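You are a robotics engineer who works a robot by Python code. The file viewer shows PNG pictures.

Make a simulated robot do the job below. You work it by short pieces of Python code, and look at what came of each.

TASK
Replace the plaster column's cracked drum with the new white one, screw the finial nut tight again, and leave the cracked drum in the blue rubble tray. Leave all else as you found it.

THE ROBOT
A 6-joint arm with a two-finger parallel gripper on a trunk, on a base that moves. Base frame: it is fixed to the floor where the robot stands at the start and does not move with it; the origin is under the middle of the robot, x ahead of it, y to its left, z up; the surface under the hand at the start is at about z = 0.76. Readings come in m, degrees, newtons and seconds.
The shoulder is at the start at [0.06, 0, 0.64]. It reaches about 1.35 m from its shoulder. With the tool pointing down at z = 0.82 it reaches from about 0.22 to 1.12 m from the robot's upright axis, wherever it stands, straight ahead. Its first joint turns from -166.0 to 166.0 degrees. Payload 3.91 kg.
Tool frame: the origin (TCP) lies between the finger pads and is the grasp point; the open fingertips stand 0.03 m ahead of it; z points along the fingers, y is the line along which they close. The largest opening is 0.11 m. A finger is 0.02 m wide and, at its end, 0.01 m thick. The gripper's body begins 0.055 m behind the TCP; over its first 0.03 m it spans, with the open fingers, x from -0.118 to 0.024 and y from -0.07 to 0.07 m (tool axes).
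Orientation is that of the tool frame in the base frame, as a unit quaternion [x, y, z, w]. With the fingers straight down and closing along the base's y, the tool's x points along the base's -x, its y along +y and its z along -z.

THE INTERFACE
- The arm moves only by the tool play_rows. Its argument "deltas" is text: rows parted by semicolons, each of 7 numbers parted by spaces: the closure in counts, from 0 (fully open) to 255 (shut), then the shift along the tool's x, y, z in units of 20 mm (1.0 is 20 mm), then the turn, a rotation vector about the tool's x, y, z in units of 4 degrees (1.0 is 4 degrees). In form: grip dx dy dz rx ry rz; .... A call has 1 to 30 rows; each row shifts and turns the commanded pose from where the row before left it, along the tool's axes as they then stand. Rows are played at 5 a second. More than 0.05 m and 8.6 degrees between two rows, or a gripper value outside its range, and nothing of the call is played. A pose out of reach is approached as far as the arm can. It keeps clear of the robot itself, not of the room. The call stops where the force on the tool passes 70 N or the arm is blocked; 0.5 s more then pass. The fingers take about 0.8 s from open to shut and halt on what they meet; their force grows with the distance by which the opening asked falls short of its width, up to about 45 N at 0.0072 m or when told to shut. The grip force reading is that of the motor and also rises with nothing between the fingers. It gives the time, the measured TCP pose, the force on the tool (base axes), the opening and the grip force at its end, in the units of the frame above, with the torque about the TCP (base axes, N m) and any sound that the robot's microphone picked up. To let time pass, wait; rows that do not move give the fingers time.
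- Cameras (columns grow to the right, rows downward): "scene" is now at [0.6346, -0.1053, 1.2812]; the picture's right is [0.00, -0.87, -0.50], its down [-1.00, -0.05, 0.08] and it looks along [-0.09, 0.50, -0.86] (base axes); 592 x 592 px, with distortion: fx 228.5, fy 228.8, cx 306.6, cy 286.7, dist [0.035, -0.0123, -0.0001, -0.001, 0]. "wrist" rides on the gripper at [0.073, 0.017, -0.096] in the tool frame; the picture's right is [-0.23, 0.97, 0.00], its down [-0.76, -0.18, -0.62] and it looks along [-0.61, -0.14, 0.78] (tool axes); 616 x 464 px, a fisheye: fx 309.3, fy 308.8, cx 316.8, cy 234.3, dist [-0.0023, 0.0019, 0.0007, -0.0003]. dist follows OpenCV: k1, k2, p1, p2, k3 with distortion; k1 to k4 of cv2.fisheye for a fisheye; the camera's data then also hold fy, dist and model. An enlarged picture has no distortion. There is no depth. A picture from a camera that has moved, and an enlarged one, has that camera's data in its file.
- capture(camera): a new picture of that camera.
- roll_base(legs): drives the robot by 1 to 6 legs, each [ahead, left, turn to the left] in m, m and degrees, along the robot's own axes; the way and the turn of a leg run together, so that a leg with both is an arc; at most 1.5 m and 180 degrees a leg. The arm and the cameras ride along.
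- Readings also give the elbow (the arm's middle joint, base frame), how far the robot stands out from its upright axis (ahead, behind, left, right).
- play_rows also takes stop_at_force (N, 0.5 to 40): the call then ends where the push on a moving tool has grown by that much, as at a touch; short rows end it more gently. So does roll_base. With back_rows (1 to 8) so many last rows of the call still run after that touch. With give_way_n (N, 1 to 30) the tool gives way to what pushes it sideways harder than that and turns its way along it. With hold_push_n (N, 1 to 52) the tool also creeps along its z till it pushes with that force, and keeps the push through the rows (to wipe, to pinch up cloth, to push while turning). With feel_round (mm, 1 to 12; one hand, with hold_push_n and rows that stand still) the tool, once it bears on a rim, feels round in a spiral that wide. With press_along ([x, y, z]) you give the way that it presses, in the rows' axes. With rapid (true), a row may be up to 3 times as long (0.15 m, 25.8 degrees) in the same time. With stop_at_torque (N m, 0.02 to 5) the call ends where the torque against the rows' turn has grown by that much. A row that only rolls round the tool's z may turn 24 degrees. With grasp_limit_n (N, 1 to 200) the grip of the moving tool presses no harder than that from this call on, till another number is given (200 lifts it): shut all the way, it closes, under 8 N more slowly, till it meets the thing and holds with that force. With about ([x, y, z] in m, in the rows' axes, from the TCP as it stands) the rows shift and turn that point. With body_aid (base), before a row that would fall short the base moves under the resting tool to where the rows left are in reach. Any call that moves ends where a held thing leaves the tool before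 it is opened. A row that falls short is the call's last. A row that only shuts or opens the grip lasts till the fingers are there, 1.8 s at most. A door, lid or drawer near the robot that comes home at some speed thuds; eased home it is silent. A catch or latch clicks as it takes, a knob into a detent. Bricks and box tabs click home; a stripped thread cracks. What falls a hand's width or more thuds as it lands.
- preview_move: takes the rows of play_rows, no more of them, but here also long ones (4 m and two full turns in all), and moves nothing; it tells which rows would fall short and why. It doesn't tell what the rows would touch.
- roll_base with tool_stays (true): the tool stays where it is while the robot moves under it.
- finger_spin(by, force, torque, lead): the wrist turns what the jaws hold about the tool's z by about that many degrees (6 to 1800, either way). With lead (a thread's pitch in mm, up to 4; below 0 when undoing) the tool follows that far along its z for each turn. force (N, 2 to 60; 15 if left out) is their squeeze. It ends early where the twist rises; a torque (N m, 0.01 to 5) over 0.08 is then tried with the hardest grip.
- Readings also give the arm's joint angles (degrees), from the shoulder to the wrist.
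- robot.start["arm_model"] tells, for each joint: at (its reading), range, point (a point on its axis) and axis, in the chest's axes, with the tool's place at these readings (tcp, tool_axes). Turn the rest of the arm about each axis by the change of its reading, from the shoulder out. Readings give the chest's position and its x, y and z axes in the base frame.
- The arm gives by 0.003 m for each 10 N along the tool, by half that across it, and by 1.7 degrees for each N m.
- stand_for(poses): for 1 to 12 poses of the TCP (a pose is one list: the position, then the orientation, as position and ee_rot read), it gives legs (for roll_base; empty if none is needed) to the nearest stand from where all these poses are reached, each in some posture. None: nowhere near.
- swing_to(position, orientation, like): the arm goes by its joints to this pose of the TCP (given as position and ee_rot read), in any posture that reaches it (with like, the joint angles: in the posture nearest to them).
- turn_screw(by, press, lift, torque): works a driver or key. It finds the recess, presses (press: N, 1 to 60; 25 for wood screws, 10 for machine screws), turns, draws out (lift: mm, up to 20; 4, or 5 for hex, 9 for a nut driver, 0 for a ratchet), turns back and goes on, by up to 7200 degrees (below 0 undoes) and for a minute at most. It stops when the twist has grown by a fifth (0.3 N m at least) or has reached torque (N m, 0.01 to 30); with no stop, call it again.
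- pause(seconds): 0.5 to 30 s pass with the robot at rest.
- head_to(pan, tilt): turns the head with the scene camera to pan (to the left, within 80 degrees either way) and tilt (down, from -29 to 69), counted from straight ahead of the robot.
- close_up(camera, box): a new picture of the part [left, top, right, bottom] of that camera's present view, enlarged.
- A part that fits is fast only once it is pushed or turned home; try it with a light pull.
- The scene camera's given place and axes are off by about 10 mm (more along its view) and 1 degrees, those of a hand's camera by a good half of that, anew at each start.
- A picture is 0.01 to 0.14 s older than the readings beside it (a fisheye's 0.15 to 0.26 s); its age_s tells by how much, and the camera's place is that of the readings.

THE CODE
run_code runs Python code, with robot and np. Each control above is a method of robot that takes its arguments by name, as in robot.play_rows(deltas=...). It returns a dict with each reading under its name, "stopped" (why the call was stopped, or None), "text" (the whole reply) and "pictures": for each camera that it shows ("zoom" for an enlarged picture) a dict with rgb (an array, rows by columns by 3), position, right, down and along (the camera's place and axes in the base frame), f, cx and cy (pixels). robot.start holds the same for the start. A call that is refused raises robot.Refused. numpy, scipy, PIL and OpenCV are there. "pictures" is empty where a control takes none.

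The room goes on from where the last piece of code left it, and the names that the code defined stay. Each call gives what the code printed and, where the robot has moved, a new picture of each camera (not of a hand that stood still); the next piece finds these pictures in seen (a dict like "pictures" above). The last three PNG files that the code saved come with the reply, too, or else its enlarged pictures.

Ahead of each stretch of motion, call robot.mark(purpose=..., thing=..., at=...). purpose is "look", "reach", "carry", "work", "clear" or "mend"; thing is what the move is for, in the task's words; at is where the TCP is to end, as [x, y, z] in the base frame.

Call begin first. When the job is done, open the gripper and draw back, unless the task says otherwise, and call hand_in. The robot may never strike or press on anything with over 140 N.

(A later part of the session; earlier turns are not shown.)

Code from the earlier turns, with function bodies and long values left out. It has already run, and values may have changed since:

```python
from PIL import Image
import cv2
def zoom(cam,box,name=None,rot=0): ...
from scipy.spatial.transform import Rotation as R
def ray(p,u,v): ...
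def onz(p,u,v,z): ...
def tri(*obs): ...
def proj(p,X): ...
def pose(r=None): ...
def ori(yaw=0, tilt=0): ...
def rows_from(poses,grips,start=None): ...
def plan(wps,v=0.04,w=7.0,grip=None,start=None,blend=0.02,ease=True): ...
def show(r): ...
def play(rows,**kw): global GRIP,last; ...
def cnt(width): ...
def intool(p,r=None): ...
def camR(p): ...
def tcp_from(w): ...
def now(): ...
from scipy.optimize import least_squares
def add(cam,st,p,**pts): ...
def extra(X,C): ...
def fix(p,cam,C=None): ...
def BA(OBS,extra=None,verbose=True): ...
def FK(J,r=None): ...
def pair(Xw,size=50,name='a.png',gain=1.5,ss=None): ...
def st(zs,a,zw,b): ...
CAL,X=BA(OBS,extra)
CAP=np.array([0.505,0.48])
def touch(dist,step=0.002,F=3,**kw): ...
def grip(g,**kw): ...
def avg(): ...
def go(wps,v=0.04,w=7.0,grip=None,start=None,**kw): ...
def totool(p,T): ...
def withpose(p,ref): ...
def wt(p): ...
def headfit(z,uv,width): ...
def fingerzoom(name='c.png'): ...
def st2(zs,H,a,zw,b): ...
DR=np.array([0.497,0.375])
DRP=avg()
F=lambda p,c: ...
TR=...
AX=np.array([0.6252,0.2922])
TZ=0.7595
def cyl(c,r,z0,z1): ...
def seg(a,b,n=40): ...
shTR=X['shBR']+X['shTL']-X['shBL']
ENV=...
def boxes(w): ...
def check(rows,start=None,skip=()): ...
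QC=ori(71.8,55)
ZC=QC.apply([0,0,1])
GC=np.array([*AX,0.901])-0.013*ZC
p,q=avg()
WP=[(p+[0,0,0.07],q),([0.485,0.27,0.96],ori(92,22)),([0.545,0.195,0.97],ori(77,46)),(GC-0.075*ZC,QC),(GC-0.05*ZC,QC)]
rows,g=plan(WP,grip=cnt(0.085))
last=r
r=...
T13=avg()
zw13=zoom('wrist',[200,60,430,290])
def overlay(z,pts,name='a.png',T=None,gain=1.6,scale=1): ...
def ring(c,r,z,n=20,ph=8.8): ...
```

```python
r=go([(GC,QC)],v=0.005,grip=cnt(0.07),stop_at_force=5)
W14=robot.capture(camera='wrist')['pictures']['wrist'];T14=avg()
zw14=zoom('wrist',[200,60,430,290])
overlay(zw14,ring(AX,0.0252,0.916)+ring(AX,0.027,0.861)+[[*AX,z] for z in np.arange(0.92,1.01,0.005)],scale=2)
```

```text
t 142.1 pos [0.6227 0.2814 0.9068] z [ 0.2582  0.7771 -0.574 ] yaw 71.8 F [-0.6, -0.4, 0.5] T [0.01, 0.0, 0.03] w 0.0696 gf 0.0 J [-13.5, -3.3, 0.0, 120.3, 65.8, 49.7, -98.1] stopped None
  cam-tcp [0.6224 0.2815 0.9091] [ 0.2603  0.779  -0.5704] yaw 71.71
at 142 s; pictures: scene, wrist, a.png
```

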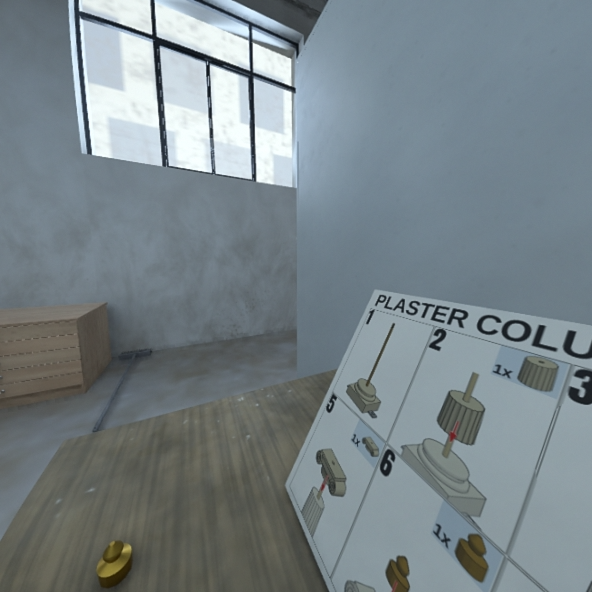

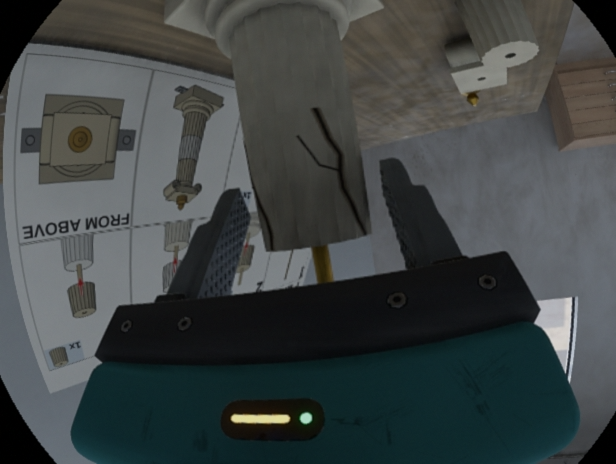

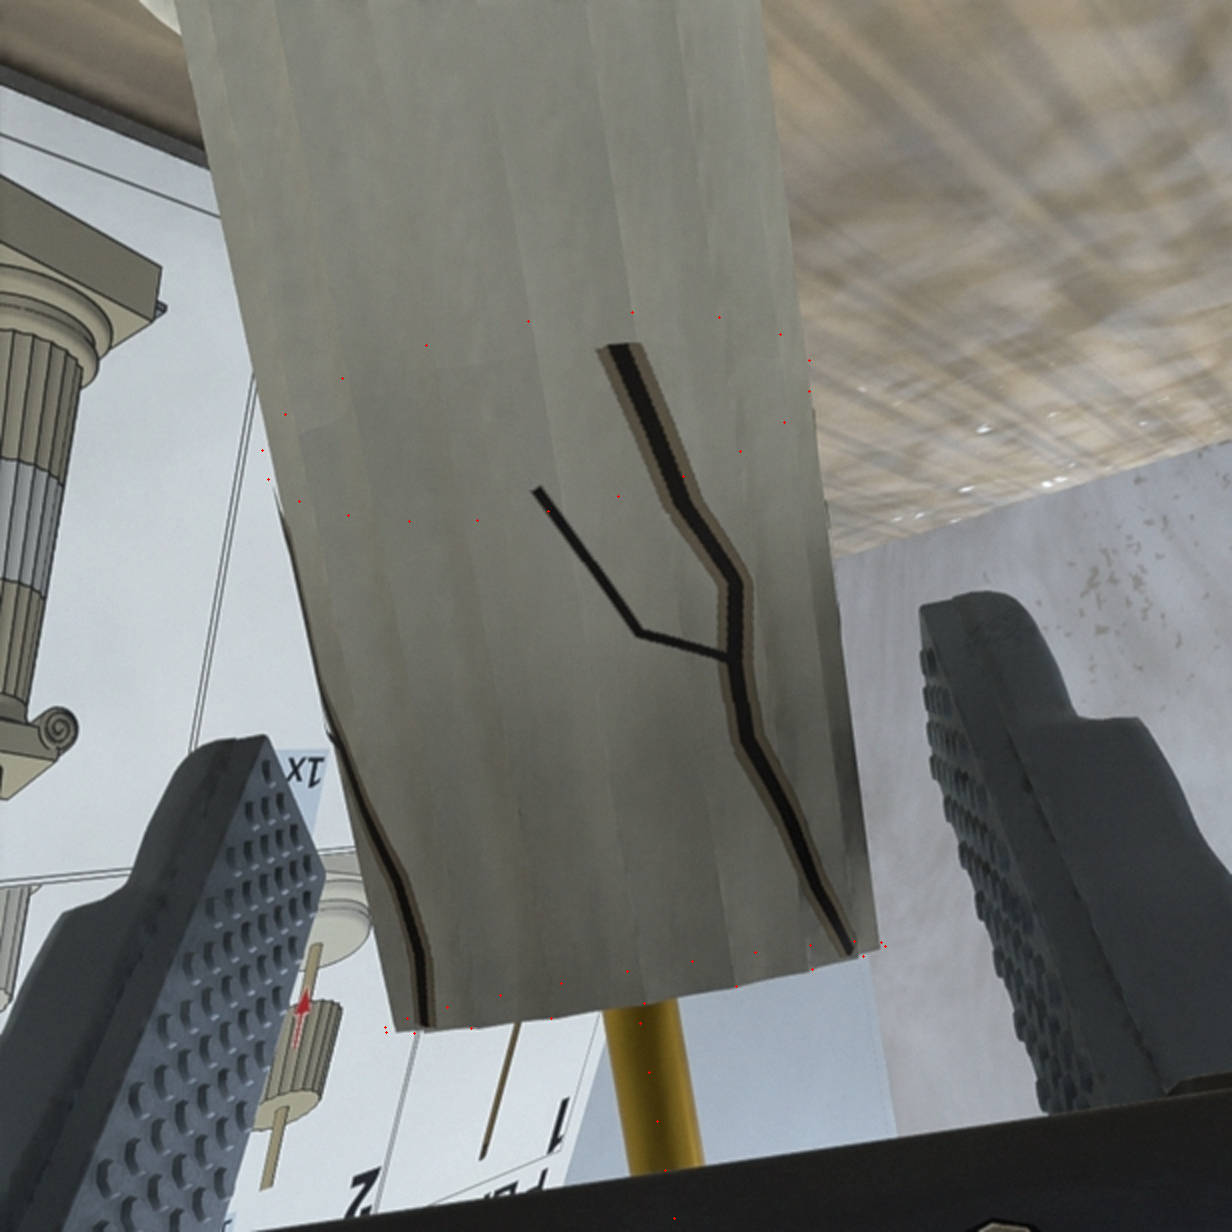

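```python
def rodfit(z,v0,v1,d=0.008,T=None,show=True):
    im=z['rgb'].astype(float);L=[];Rr=[]
    for v in range(v0,v1,3):
        row=im[v-1:v+2].mean(0);b=row[:,2];y=(row[:,0]-b)/(row[:,0]+b+5);idx=np.where(y>0.3)[0]
        if len(idx)<10: continue
        a,c=idx[0],idx[-1]
        if a<16 or c>len(b)-17: continue
        def edge(i,s):
            out=np.mean([b[i+s*k] for k in range(10,15)]);inn=np.mean([b[i-s*k] for k in range(4,9)]);h=(out+inn)/2
            for k in range(-5,12):
                if b[i+s*(k+1)]>h>=b[i+s*k]: return i+s*(k+(h-b[i+s*k])/(b[i+s*(k+1)]-b[i+s*k]))
        l,r_=edge(a,-1),edge(c,1)
        if l and r_: L.append((l,v));Rr.append((r_,v))
    f=wt(z);N=[]
    p,q=T or avg();up=q.inv().apply([0,0,1])
    az=[]
    for E in (L,Rr):
        D=np.array([q.apply(ray(f,*e)[1]) for e in E]);a=np.arctan2(D[:,1],D[:,0]);az.append(np.median(a))
    dist=d/2/np.sin(abs(az[0]-az[1])/2);o=p+q.apply(f['position']);c=o[:2]+dist*np.array([np.cos(np.mean(az)),np.sin(np.mean(az))])
    h=q.apply([0,1,0])[:2];fw=np.array([h[1],-h[0]])
    print(len(L),'dist',dist,'rod',c,'rel TCP fwd %.4f lat %.4f'%((c-p[:2])@fw,(c-p[:2])@h));return c
zr=zoom('wrist',[290,235,354,299],'a.png')
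rodfit(zr,150,400);rodfit(zw14,512,575);rodfit(zw13,390,570,T=T13)
```

```text
84 dist 0.06097167768593541 rod [0.5929 0.2206] rel TCP fwd -0.0671 lat 0.0091
21 dist 0.1487842482729623 rod [0.6291 0.3007] rel TCP fwd 0.0203 lat -0.0002
60 dist 0.19195482783073434 rod [0.6305 0.3039] rel TCP fwd 0.0637 lat -0.0012
at 142 s; pictures: a.png
```

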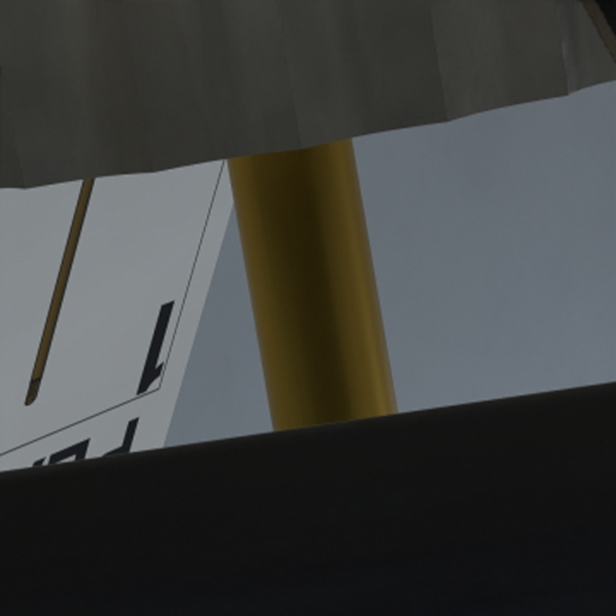

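```python
r=grip(255,grasp_limit_n=22)
T15=avg();W15=robot.capture(camera='wrist')['pictures']['wrist']
zw15=zoom('wrist',[200,60,430,290])
overlay(zw15,ring(AX,0.0252,0.916)+ring(AX,0.027,0.861)+[[*AX,z] for z in np.arange(0.92,1.01,0.005)],scale=2)
```

```text
t 143.3 pos [0.6228 0.281  0.9063] z [ 0.2549  0.7771 -0.5754] yaw 71.7 F [-2.9, -0.3, 0.6] T [0.02, 0.15, 0.07] w 0.0517 gf 20.0 J [-13.4, -3.2, 0.0, 120.3, 65.6, 49.9, -97.8] stopped None
at 143 s; pictures: scene, wrist, a.png
```

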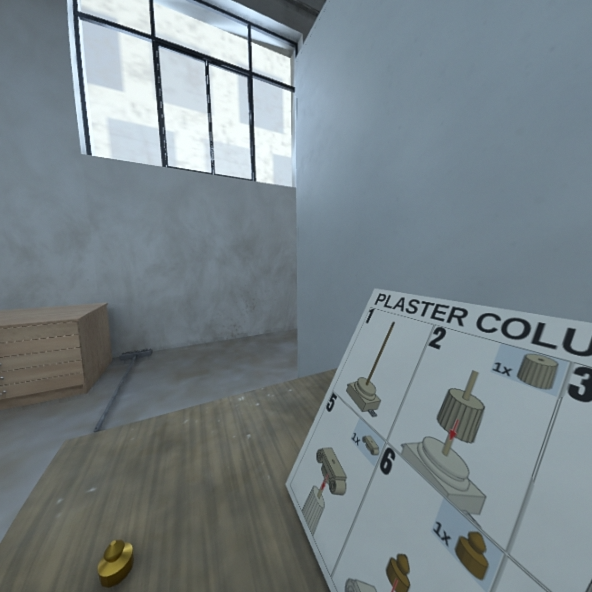

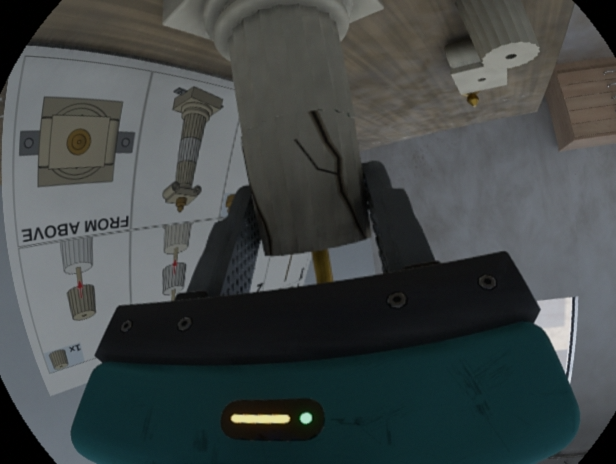

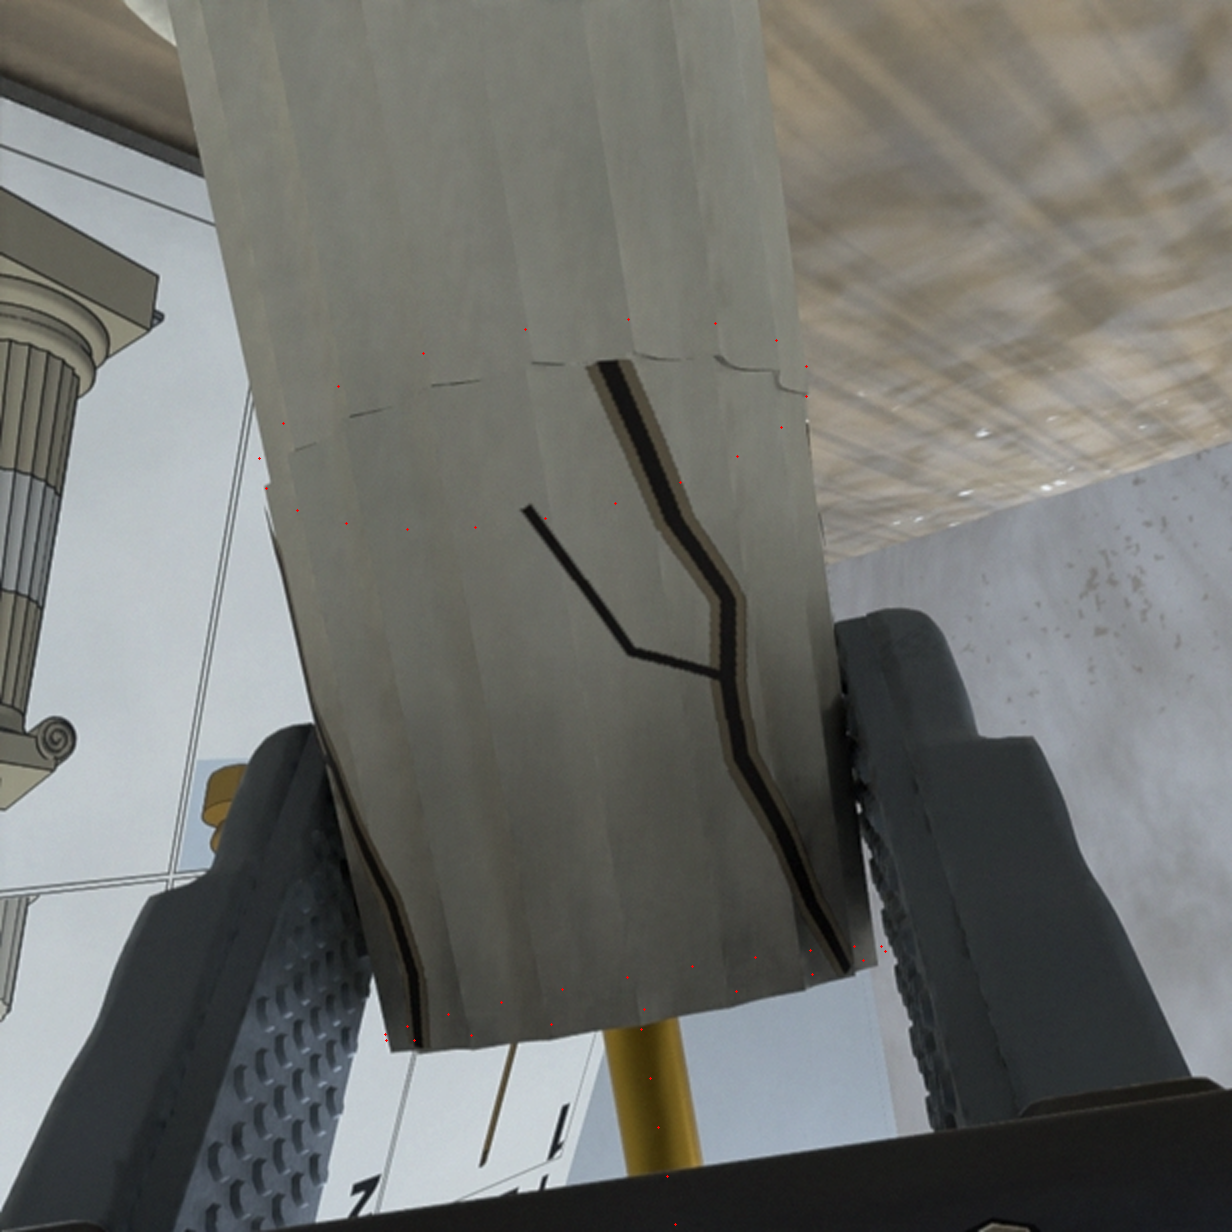

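```python
TRAYP=np.array([0.585,-0.015])
robot.mark(purpose='carry',thing='cracked drum',at=[0.583,-0.025,0.81])
p,q=avg();d=q.apply([0,0.0008,0])
r=go([(p+d+[0,0,0.005],q),(p+d+[0,0,0.168],q)],v=0.0065,stop_at_force=12)
T16=avg();W16=robot.capture(camera='wrist')['pictures']['wrist'];print(T16[0]);J16=last['joint angles']
zw16=zoom('wrist',[200,60,430,290],'a.png');zw16b=zoom('wrist',[230,40,360,170],'b.png')
```

```text
t 150.7 pos [0.6223 0.2807 1.0749] z [ 0.2547  0.7818 -0.5691] yaw 71.9 F [0.2, 0.3, -1.2] T [-0.01, 0.0, -0.02] w 0.0517 gf 20.5 J [-13.4, -7.1, 0.0, 106.2, 54.8, 58.9, -78.9] stopped None
  cam-tcp [0.6207 0.2819 1.0762] [ 0.2592  0.7824 -0.5663] yaw 71.66
[0.6215 0.2813 1.0759]
at 151 s; pictures: scene, wrist, a.png, b.png
```

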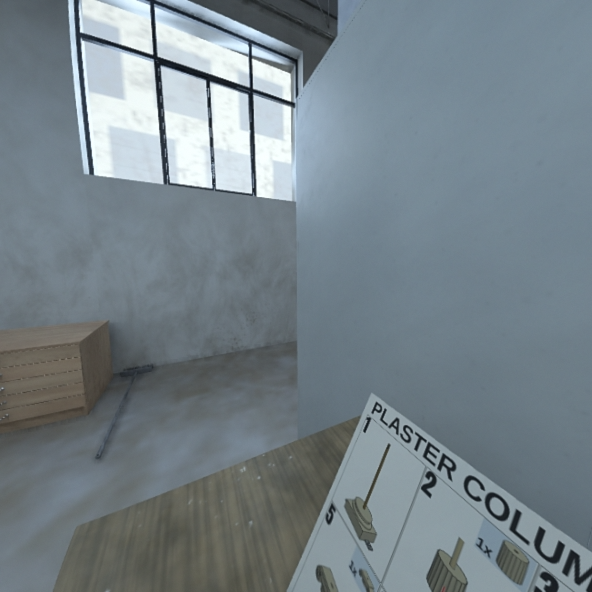

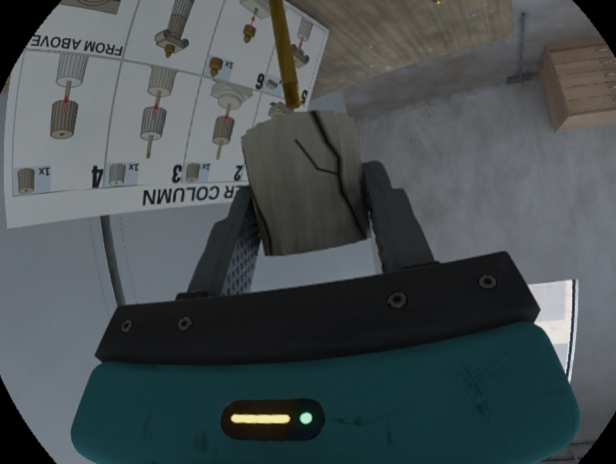

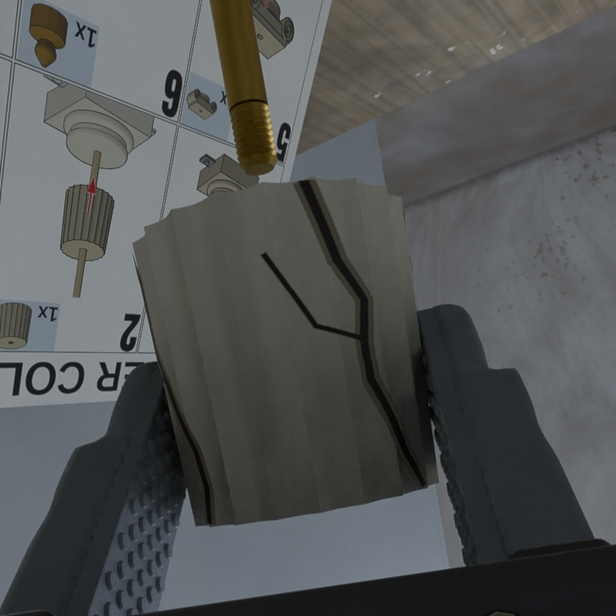

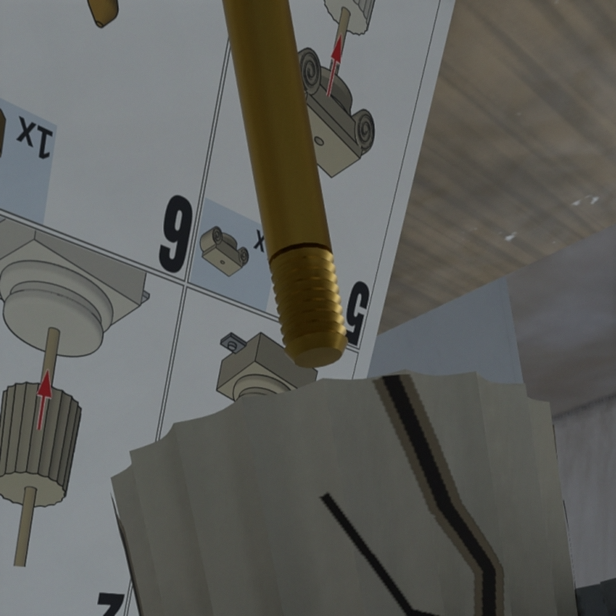

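```python
BT=[268,72,318,122];BD=[228,100,388,260]
zt16=zoom('wrist',BT);zd16=zoom('wrist',BD)
TRAYP=np.array([0.59,-0.025])
GT=np.array([*TRAYP,0.801])-0.013*ZC
p,q=avg()
WP=[(p+[-0.015,-0.09,0.0],QC),(GT+[0.003,0.04,0.14],QC),(GT+[0,0,0.07],QC),(GT+[0,0,0.016],QC)]
rows,g=plan(WP+[(GT,QC)]);check(rows);print(robot.preview_move(deltas=rows)['text'])
NEW=np.array([0.770,0.1117]);QN=ori(69.4,55);ZN=QN.apply([0,0,1]);GN=np.array([*NEW,TZ+0.040])-0.013*ZN
GRIP=cnt(0.08)
WP2=[(GT-0.03*ZC+[0,0,0.05],QC),(GT+[0.08,0,0.09],QC),(GN-0.08*ZN+[0,0,0.01],QN),(GN-0.05*ZN,QN)]
rows,g=plan(WP2+[(GN,QN)],start=(GT,QC),v=0.03);GRIP=255
ENV['cracked']=cyl(TRAYP,0.027,0.763,0.818);check(rows,start=(GT,QC))
print(robot.stand_for(poses=[[*GN,*QN.as_quat()],[*GT,*QC.as_quat()]])['text'])
Image.fromarray(np.hstack([zt16['rgb'],zd16['rgb']])).save('a.png')
```

```text
13 rows {('tray', 'f1'): 0.031, ('tray', 'f2'): 0.022, ('tray', 'body'): 0.022, ('tray', 'wcam'): 0.02}
every row is in reach
14 rows {('tray', 'f1'): 0.022, ('tray', 'f2'): 0.011, ('tray', 'body'): 0.026, ('tray', 'wcam'): 0.01, ('new', 'f1'): 0.013, ('new', 'f2'): 0.013, ('new', 'body'): 0.037, ('cracked', 'f1'): 0.013, ('cracked', 'f2'): 0.013}
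legs: []
at 151 s; pictures: scene, wrist, a.png
```

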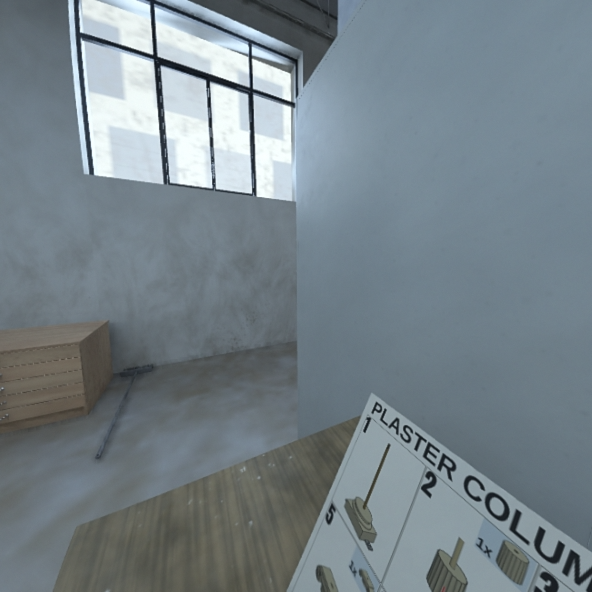

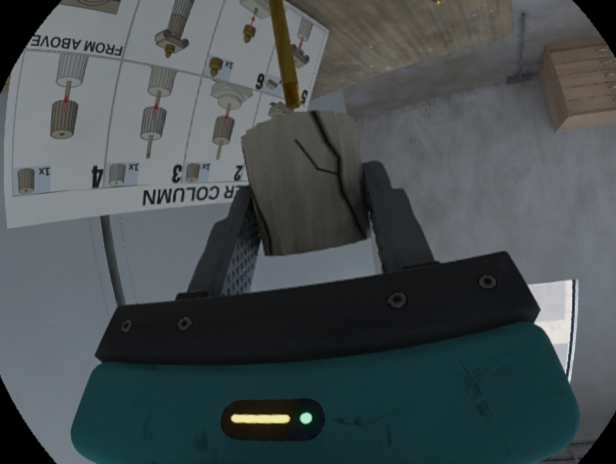

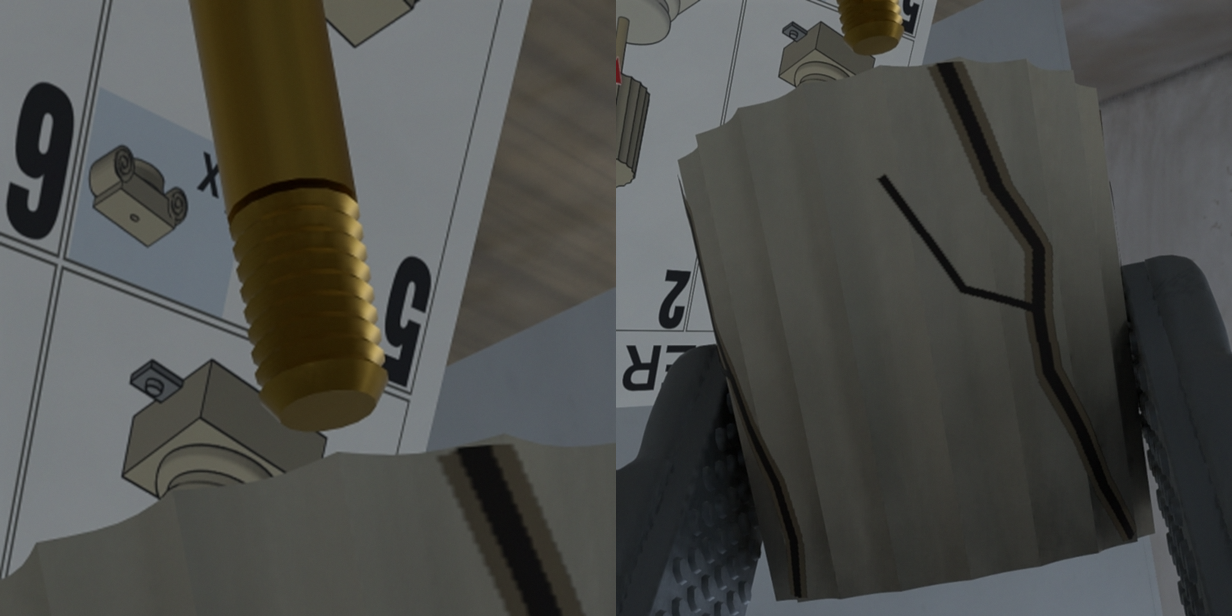

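```python
robot.mark(purpose='carry',thing='cracked drum',at=list(GT))
WP[-1]=(GT+[0,0,0.026],QC)
r=go(WP,v=0.035)
```

```text
t 154.6 pos [ 0.5882 -0.0359  0.8347] z [ 0.2569  0.7761 -0.5759] yaw 71.6 F [-0.8, -0.3, -1.3] T [0.01, -0.04, -0.02] w 0.0517 gf 20.4 J [22.4, -0.8, 0.0, 126.1, 58.3, 73.3, -121.9] stopped None
  cam-tcp [ 0.588  -0.0358  0.8362] [ 0.2572  0.7769 -0.5746] yaw 71.68
at 155 s; pictures: scene, wrist
```

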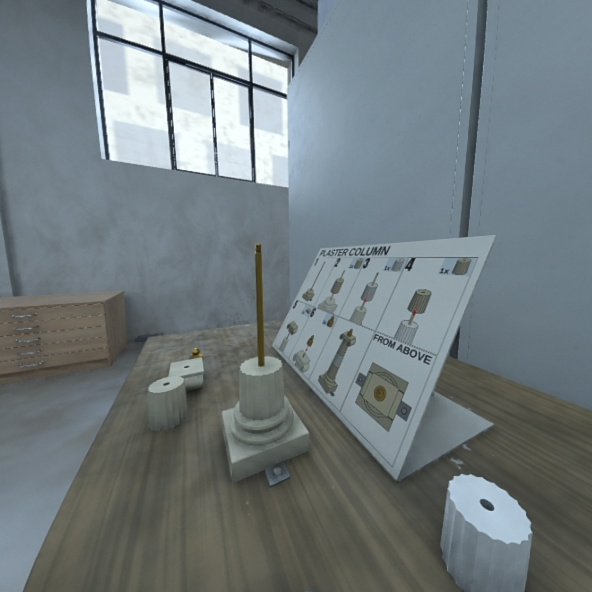

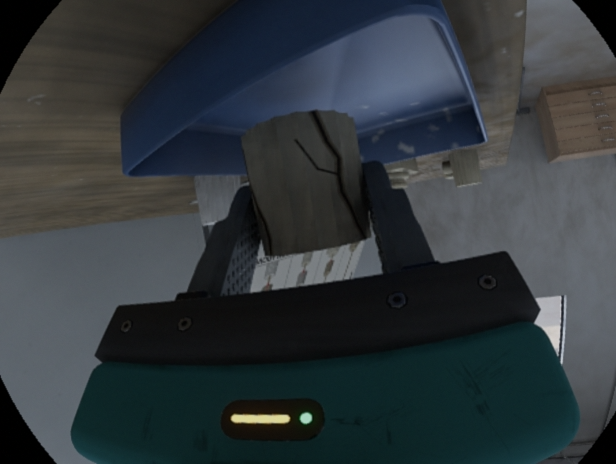

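```python
zoom('scene',[135,315,320,500],'a.png')
r=touch(0.036,step=0.003)
```

```text
t 157.3 pos [ 0.5855 -0.0363  0.8087] z [ 0.2549  0.7771 -0.5754] yaw 71.7 F [0.7, 0.1, 0.7] T [0.07, 0.02, -0.03] w 0.0515 gf 20.8 J [22.5, 0.6, 0.0, 127.7, 59.2, 71.9, -124.7] stopped stopped in row 11: the force on the tool changed by as much as was asked; the commanded pose now lies on the row's line, as far along as the tool got
  cam-tcp [ 0.5866 -0.0342  0.8099]
at 157 s; pictures: scene, wrist, a.png
```

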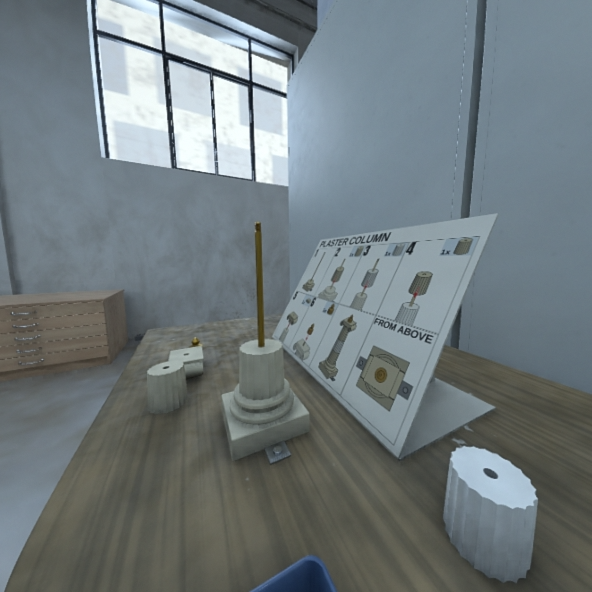

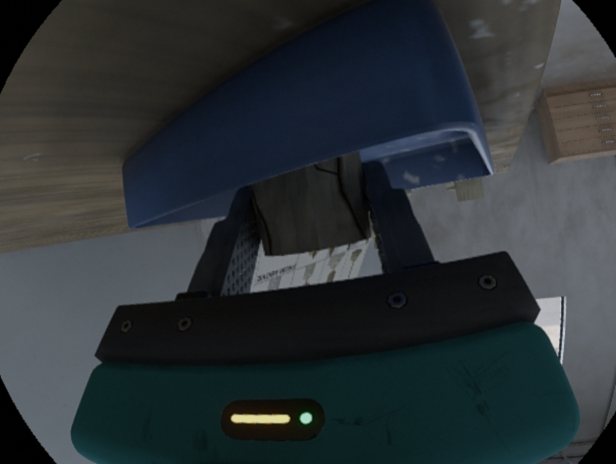

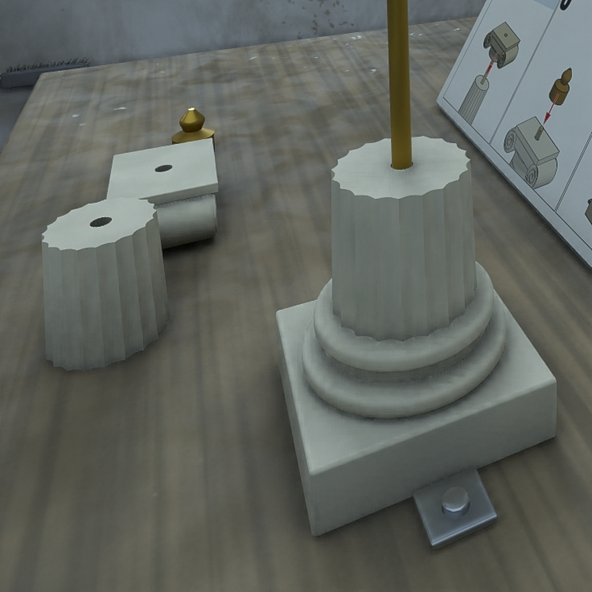

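```python
robot.mark(purpose='clear',thing='cracked drum',at=list(GT-0.03*ZC+[0,0,0.05]))
grip(cnt(0.074))
robot.mark(purpose='reach',thing='new white drum',at=list(GN))
WP2=[(GT-0.03*ZC+[0,0,0.05],QC),(GT+[0.09,0.02,0.09],QC),(GN-0.07*ZN+[0,0,0.025],QN),(GN-0.04*ZN+[0,0,0.01],QN)]
check(plan(WP2+[(GN,QN)],v=0.03,start=avg())[0])
r=go(WP2,v=0.03,grip=cnt(0.08))
T17=avg();zw17=zoom('wrist',[200,20,430,250])
overlay(zw17,ring(NEW,0.0246,0.8147,ph=6.4)+ring(NEW,0.0265,TZ,ph=6.4),scale=2,gain=1.2)
```

```text
t 157.8 pos [ 0.5852 -0.0366  0.8085] z [ 0.2603  0.7776 -0.5724] yaw 71.7 F [0.4, 0.2, -0.8] T [-0.01, 0.01, 0.04] w 0.0745 gf 0.0 J [22.5, 0.6, 0.0, 127.9, 59.3, 71.7, -125.1] stopped None
14 rows {('tray', 'f1'): 0.023, ('tray', 'f2'): 0.014, ('tray', 'body'): 0.027, ('tray', 'wcam'): 0.01, ('new', 'f1'): 0.01, ('new', 'f2'): 0.01, ('new', 'body'): 0.037, ('cracked', 'f1'): 0.011, ('cracked', 'f2'): 0.01}
t 160.9 pos [0.7543 0.0706 0.8385] z [ 0.2841  0.7643 -0.5789] yaw 69.4 F [-1.0, 0.0, -0.3] T [-0.02, -0.01, -0.04] w 0.0805 gf 0.0 J [7.7, 10.4, 0.0, 112.2, 63.9, 62.3, -111.8] stopped None
  cam-tcp [0.7545 0.0717 0.8391] [ 0.2829  0.766  -0.5773] yaw 69.55
at 161 s; pictures: scene, wrist, a.png
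```

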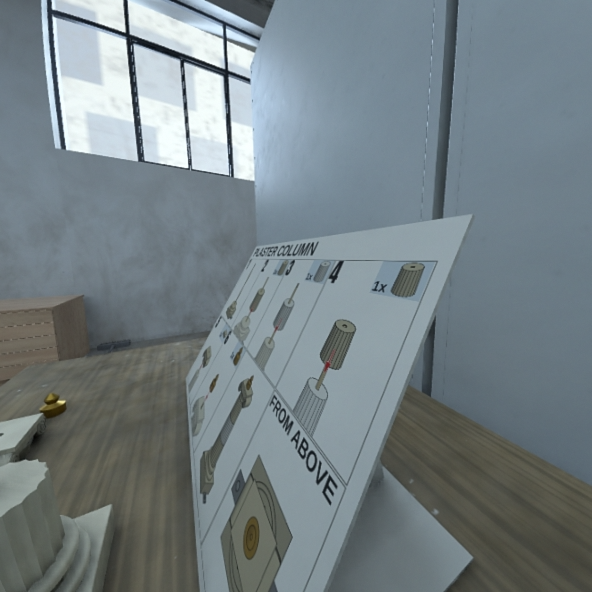

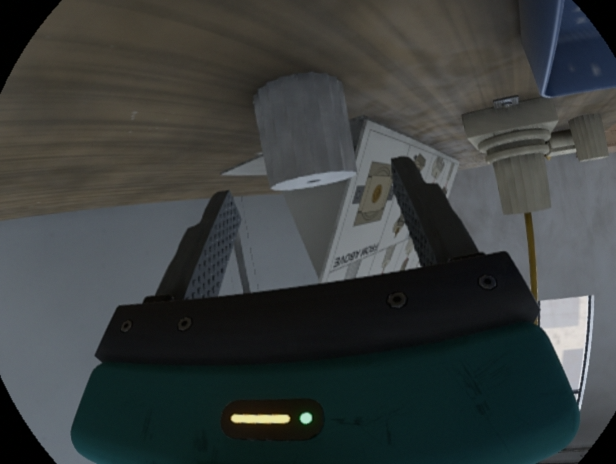

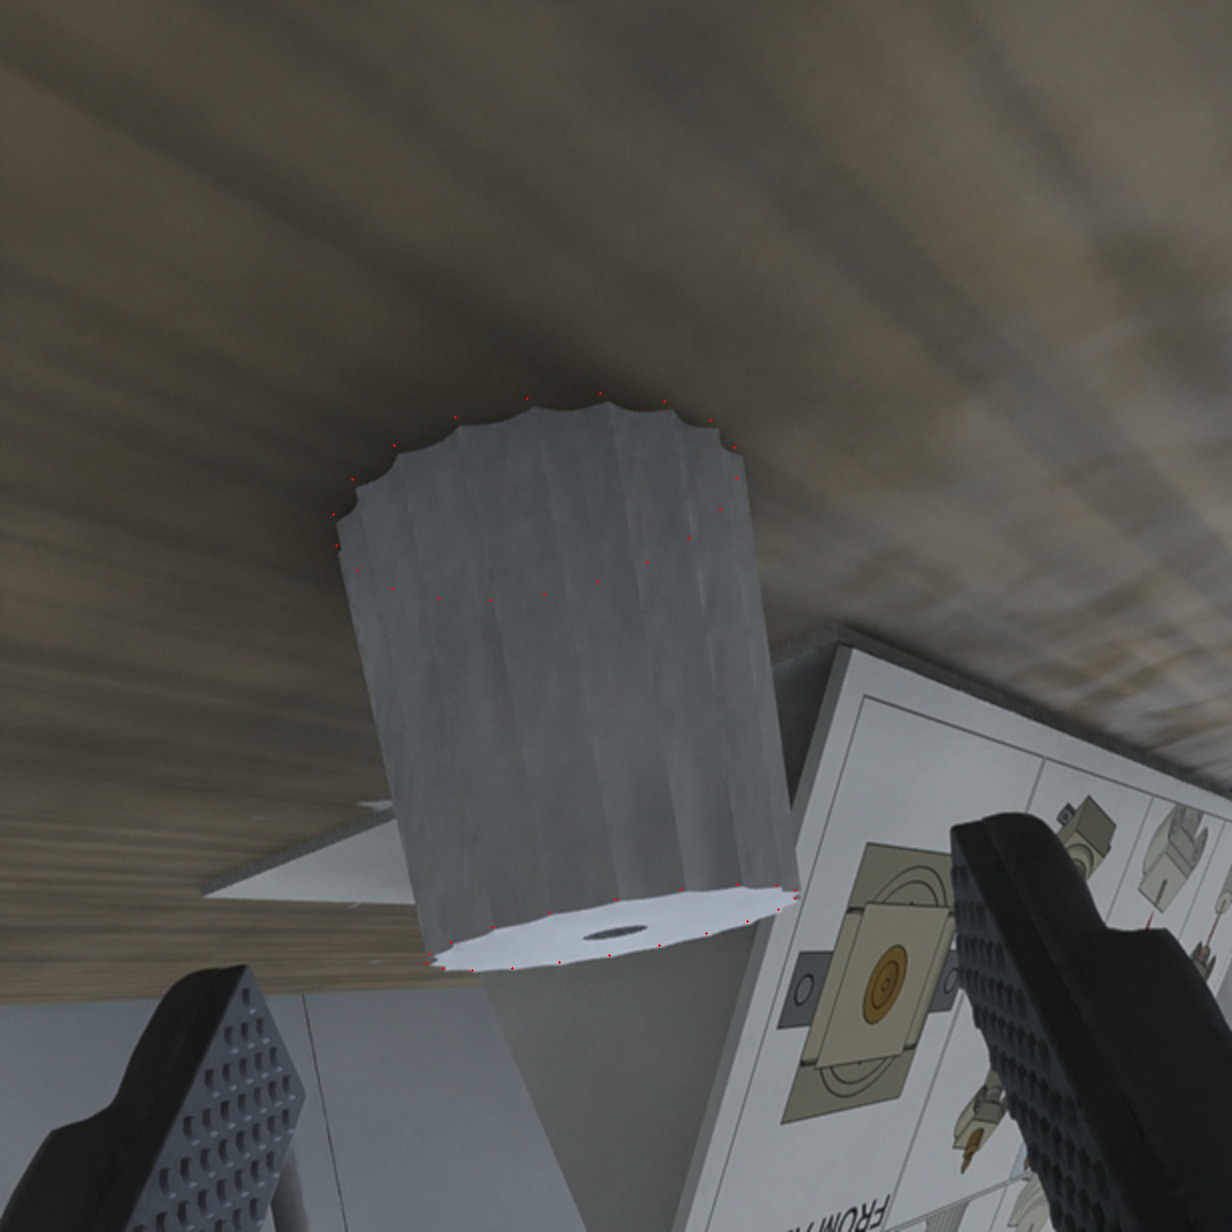

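```python
r=go([(GN+QN.apply([0,0.0005,0]),QN)],v=0.0065,grip=cnt(0.07),stop_at_force=5)
if not r['stopped']:
    zd18a=zoom('wrist',BD)
    r=grip(255,grasp_limit_n=30)
    T18=avg();zd18=zoom('wrist',BD)
    Image.fromarray(np.clip(np.hstack([zd18a['rgb'],zd18['rgb']])*1.7,0,255).astype(np.uint8)).save('a.png')
```

```text
t 163.5 pos [0.7679 0.1014 0.8072] z [ 0.2872  0.7668 -0.5741] yaw 69.4 F [-0.3, -0.2, 0.4] T [0.0, 0.0, -0.02] w 0.0703 gf 0.0 J [5.0, 12.8, 0.0, 112.9, 66.9, 59.1, -114.4] stopped None
  cam-tcp [0.7681 0.1023 0.8084] [ 0.2884  0.769  -0.5705] yaw 69.45
t 164.8 pos [0.7676 0.101  0.8051] z [ 0.2899  0.7651 -0.575 ] yaw 69.4 F [-0.6, -0.3, 0.1] T [-0.03, 0.02, -0.01] w 0.0511 gf 27.0 J [4.9, 12.7, 0.0, 113.0, 67.0, 58.8, -114.6] stopped None
at 165 s; pictures: scene, wrist, a.png
```

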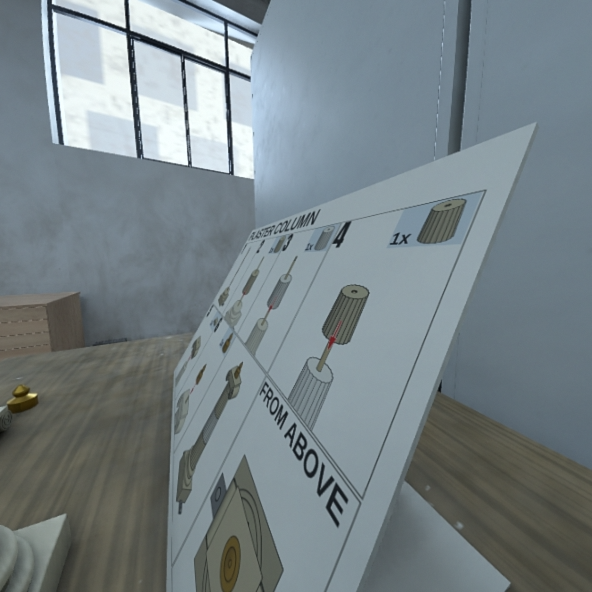

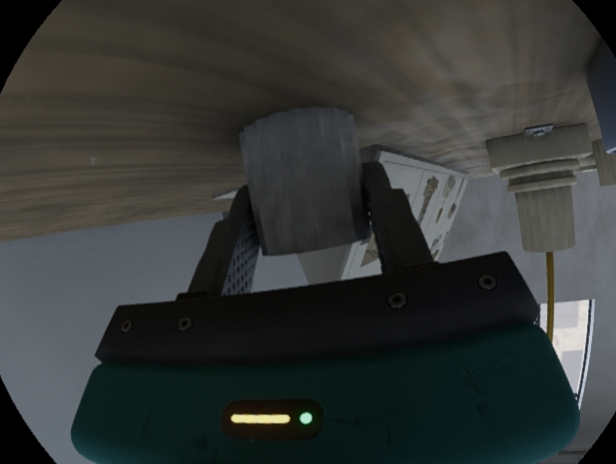

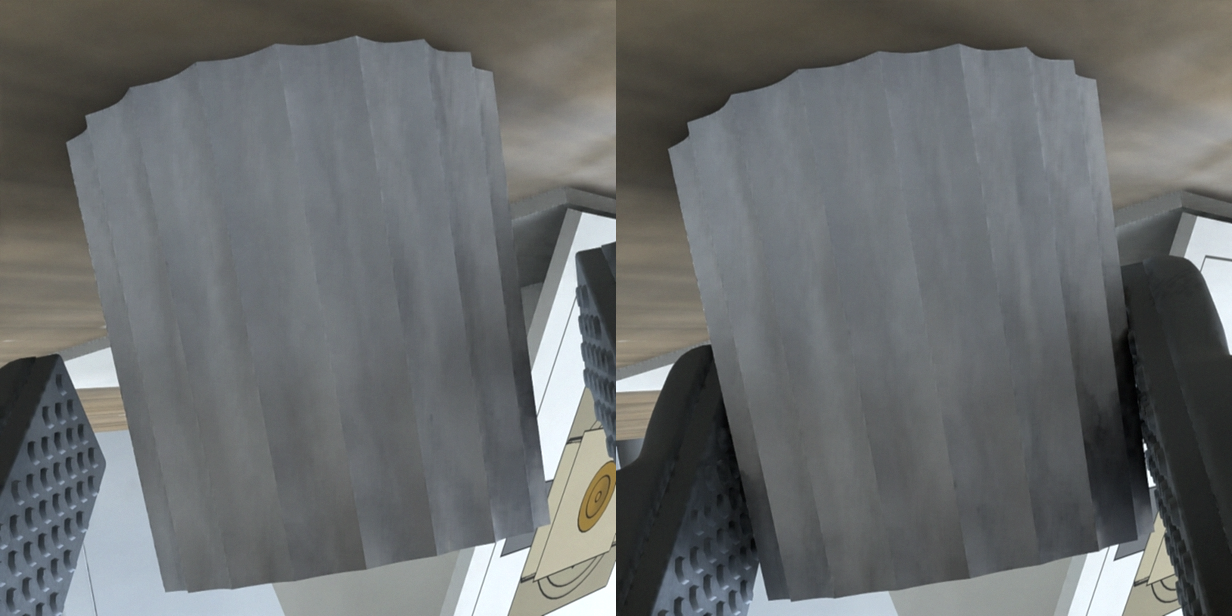

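```python
robot.mark(purpose='carry',thing='new white drum',at=list(GC))
p,q=avg()
WP=[(p+[-0.003,-0.002,0.07],q),([0.72,0.135,1.04],ori(70.5,55)),([0.66,0.22,1.088],QC),(T16[0]+[0,0,0.008],QC),(T16[0],QC)]
check(plan(WP,v=0.035,start=avg())[0],skip=('new',))
r=go(WP,v=0.035)
T19=avg();zt19=zoom('wrist',BT);zd19=zoom('wrist',BD);W19=robot.capture(camera='wrist')['pictures']['wrist']
def sb(ims,name,g=1.7): Image.fromarray(np.clip(np.hstack([i['rgb'] for i in ims])*g,0,255).astype(np.uint8)).save(name)
sb([zt16,zt19],'a.png');sb([zd16],'b.png');sb([zd19],'c.png')
```

```text
14 rows {('tray', 'body'): 0.038, ('tray', 'wcam'): 0.014}
t 168.8 pos [0.6235 0.2819 1.0758] z [ 0.2611  0.7781 -0.5713] yaw 71.5 F [0.1, -0.1, -1.9] T [-0.03, 0.02, -0.01] w 0.0511 gf 26.8 J [-13.5, -7.0, 0.0, 106.0, 54.5, 58.7, -78.6] stopped None
  cam-tcp [0.6233 0.2818 1.0776] [ 0.26    0.7807 -0.5682] yaw 71.64
at 169 s; pictures: scene, wrist, a.png, b.png, c.png
```

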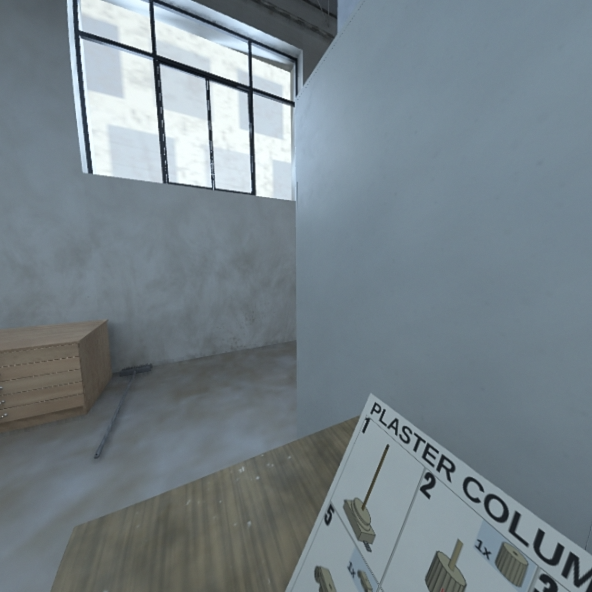

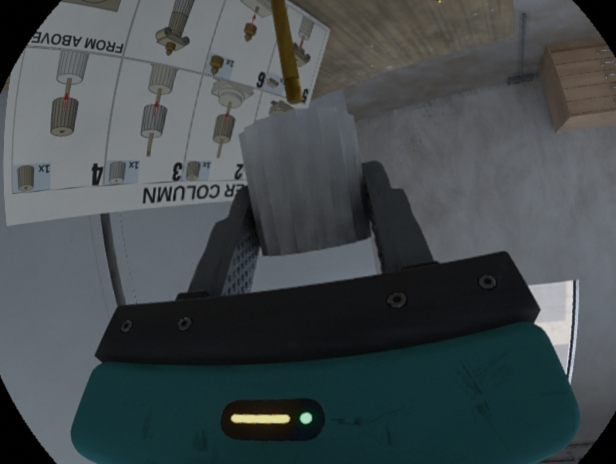

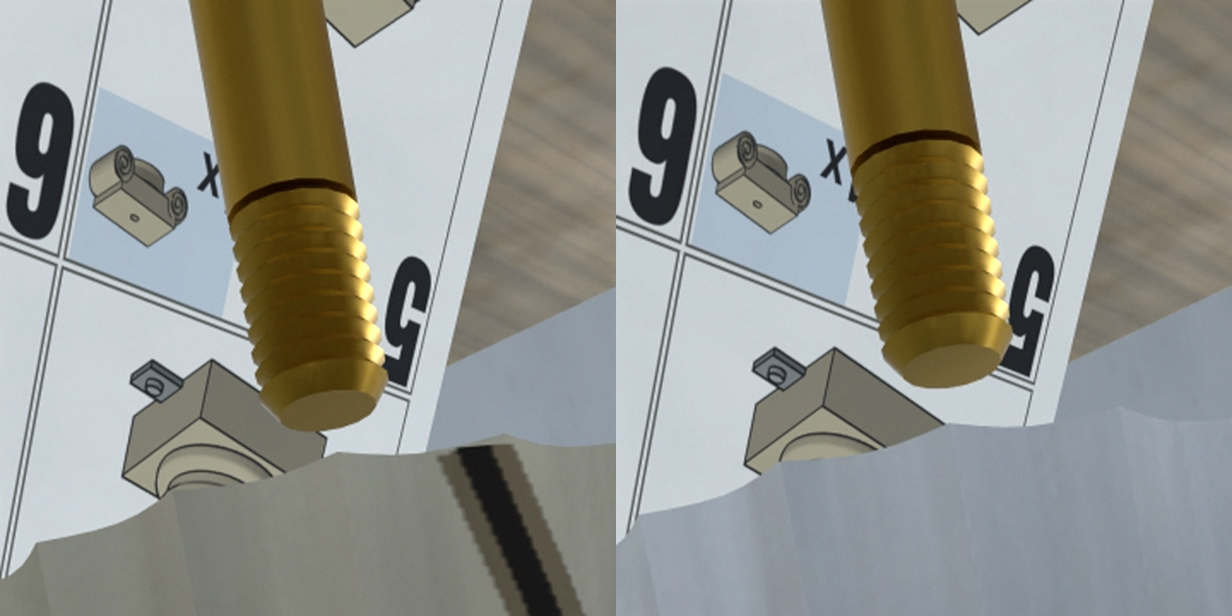

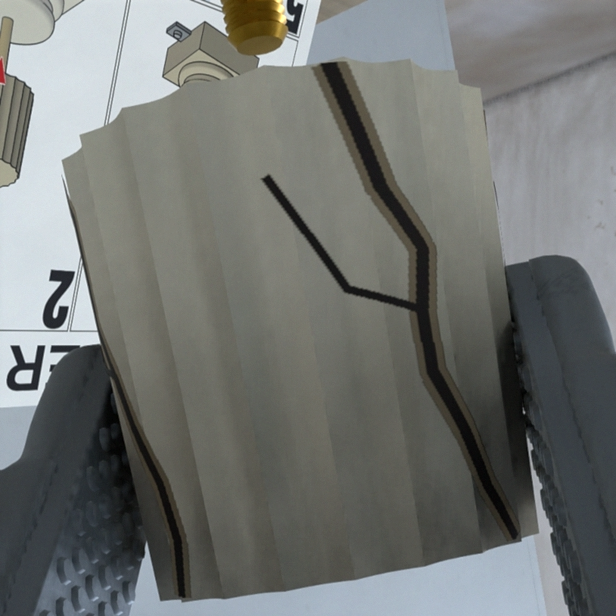

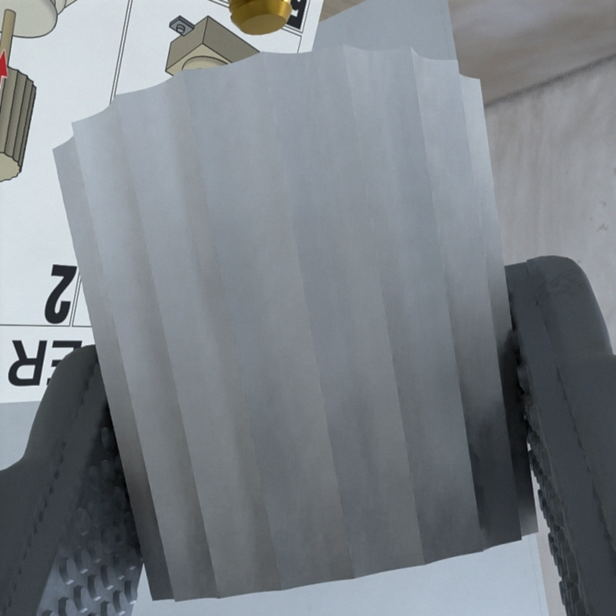

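```python
# level frame at the TCP: x forward, y left, z up
LV=ori(0,55)
def lv(z):
    f=wt(z);q=dict(f);q['position']=LV.apply(f['position']);q['right'],q['down'],q['along']=LV.apply([f['right'],f['down'],f['along']]);return q
old=[(zd16,0,i,uv) for i,uv in zip([0,1,2,4,6,7,8],[(62,159),(81,134),(124,107),(268,68),(410,59),(457,69),(481,88)])]+[(zt16,0,i,uv) for i,uv in zip([2,3,4,5],[(38,542),(171,492),(337,452),(505,433)])]+[(zd16,1,0,(160,600)),(zd16,1,8,(538,533)),(zd16,1,7,(521,541))]
new=[(zd19,0,i,uv) for i,uv in enumerate([(52,149),(72,122),(115,94),(182,70),(262,52),(343,44),(411,47),(457,60),(481,79)])]+[(zt19,0,i,uv) for i,uv in zip([2,3,4,5],[(21,515),(159,462),(331,423),(501,407)])]+[(zd19,1,i,uv) for i,uv in enumerate([(151,600),(176,601),(219,598),(282,590),(355,579),(425,565),(483,552),(521,541),(537,532)])]
def dres(x,g,obs):
    out=[];Rr=R.from_rotvec(x[3:6])
    for z,top,i,uv in obs:
        a=np.radians(180+63-18*i);r_=g[0] if top else 0.0268
        out+=list(proj(lv(z),x[:3]+Rr.apply([r_*np.cos(a),r_*np.sin(a),g[1]*top]))-uv)
    return out
s=least_squares(lambda x:np.array(dres(x[:6],x[12:],old)+dres(x[6:12],x[12:],new)+[(x[4])/0.002]),np.r_[[0.01,0,-0.047,0,0,0]*2,0.0248,0.055],x_scale=0.01)
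print(s.x[:3],np.degrees(s.x[3:6]),'\n',s.x[6:9],np.degrees(s.x[9:12]),s.x[12:],np.abs(s.fun).max(),s.fun.std())
for z,uv,T in ((zt16,(327,410),T16),(zt19,(951-616,366),T19)):
    o,d=ray(lv(z),*uv);print([o+d*(xx-o[0])/d[0] for xx in (0.010,0.013)])
# hand displacement from picture registration
def gray(z): return cv2.cvtColor(z['rgb'],cv2.COLOR_RGB2GRAY).astype(np.float32)
def yel(z):
    im=z['rgb'].astype(np.float32);return cv2.GaussianBlur(np.clip((im[...,0]-im[...,2])/(im[...,0]+im[...,2]+5),0,0.4),(0,0),1.5)
for z in (zt16,zt19):
    y=yel(z)>0.2;print([(int(np.where(y[v,150:420])[0][0]+150),int(y[v,150:420].sum())) for v in (20,60,100)])
print(LV.apply(T16[1].inv().apply(T19[0]-T16[0])))
```

```text
[ 0.012   0.0003 -0.0447] [0.0112 0.0964 0.5415] 
 [ 0.009   0.0001 -0.045 ] [ 0.0213  0.3596 -0.53  ] [0.0248 0.0541] 3.84112416779908 1.0198908302615912
[array([ 0.01  ,  0.0007, -0.0566]), array([ 0.013 ,  0.0003, -0.0578])]
[array([ 0.01  ,  0.0017, -0.059 ]), array([ 0.013 ,  0.0013, -0.0603])]
[(195, 130), (202, 130), (209, 130)]
[(211, 131), (218, 131), (225, 130)]
[ 0.0011 -0.0016  0.0011]
at 169 s; pictures: none, as the robot has not moved
```

```python
p,q=avg();RZ=R.from_euler('z',71.7,degrees=True);d=RZ.apply([0.0018,0.0015,0])
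r=go([(p+d+[0,0,-0.005],q),(p+d+[0,0,-0.032],q)],v=0.003,stop_at_force=4)
zt20=zoom('wrist',[230,10,360,140],'a.png')
```

```text
t 171.9 pos [0.6213 0.2825 1.0496] z [ 0.2611  0.7791 -0.5699] yaw 71.6 F [1.4, 0.3, 1.9] T [0.03, -0.05, 0.01] w 0.0511 gf 26.5 J [-13.7, -6.9, 0.0, 108.7, 56.0, 56.9, -81.3] stopped stopped in row 12: the force on the tool changed by as much as was asked; the commanded pose now lies on the row's line, as far along as the tool got
  cam-tcp [0.6211 0.2845 1.0508] [ 0.2608  0.7808 -0.5677] yaw 71.60
at 172 s; pictures: scene, wrist, a.png
```

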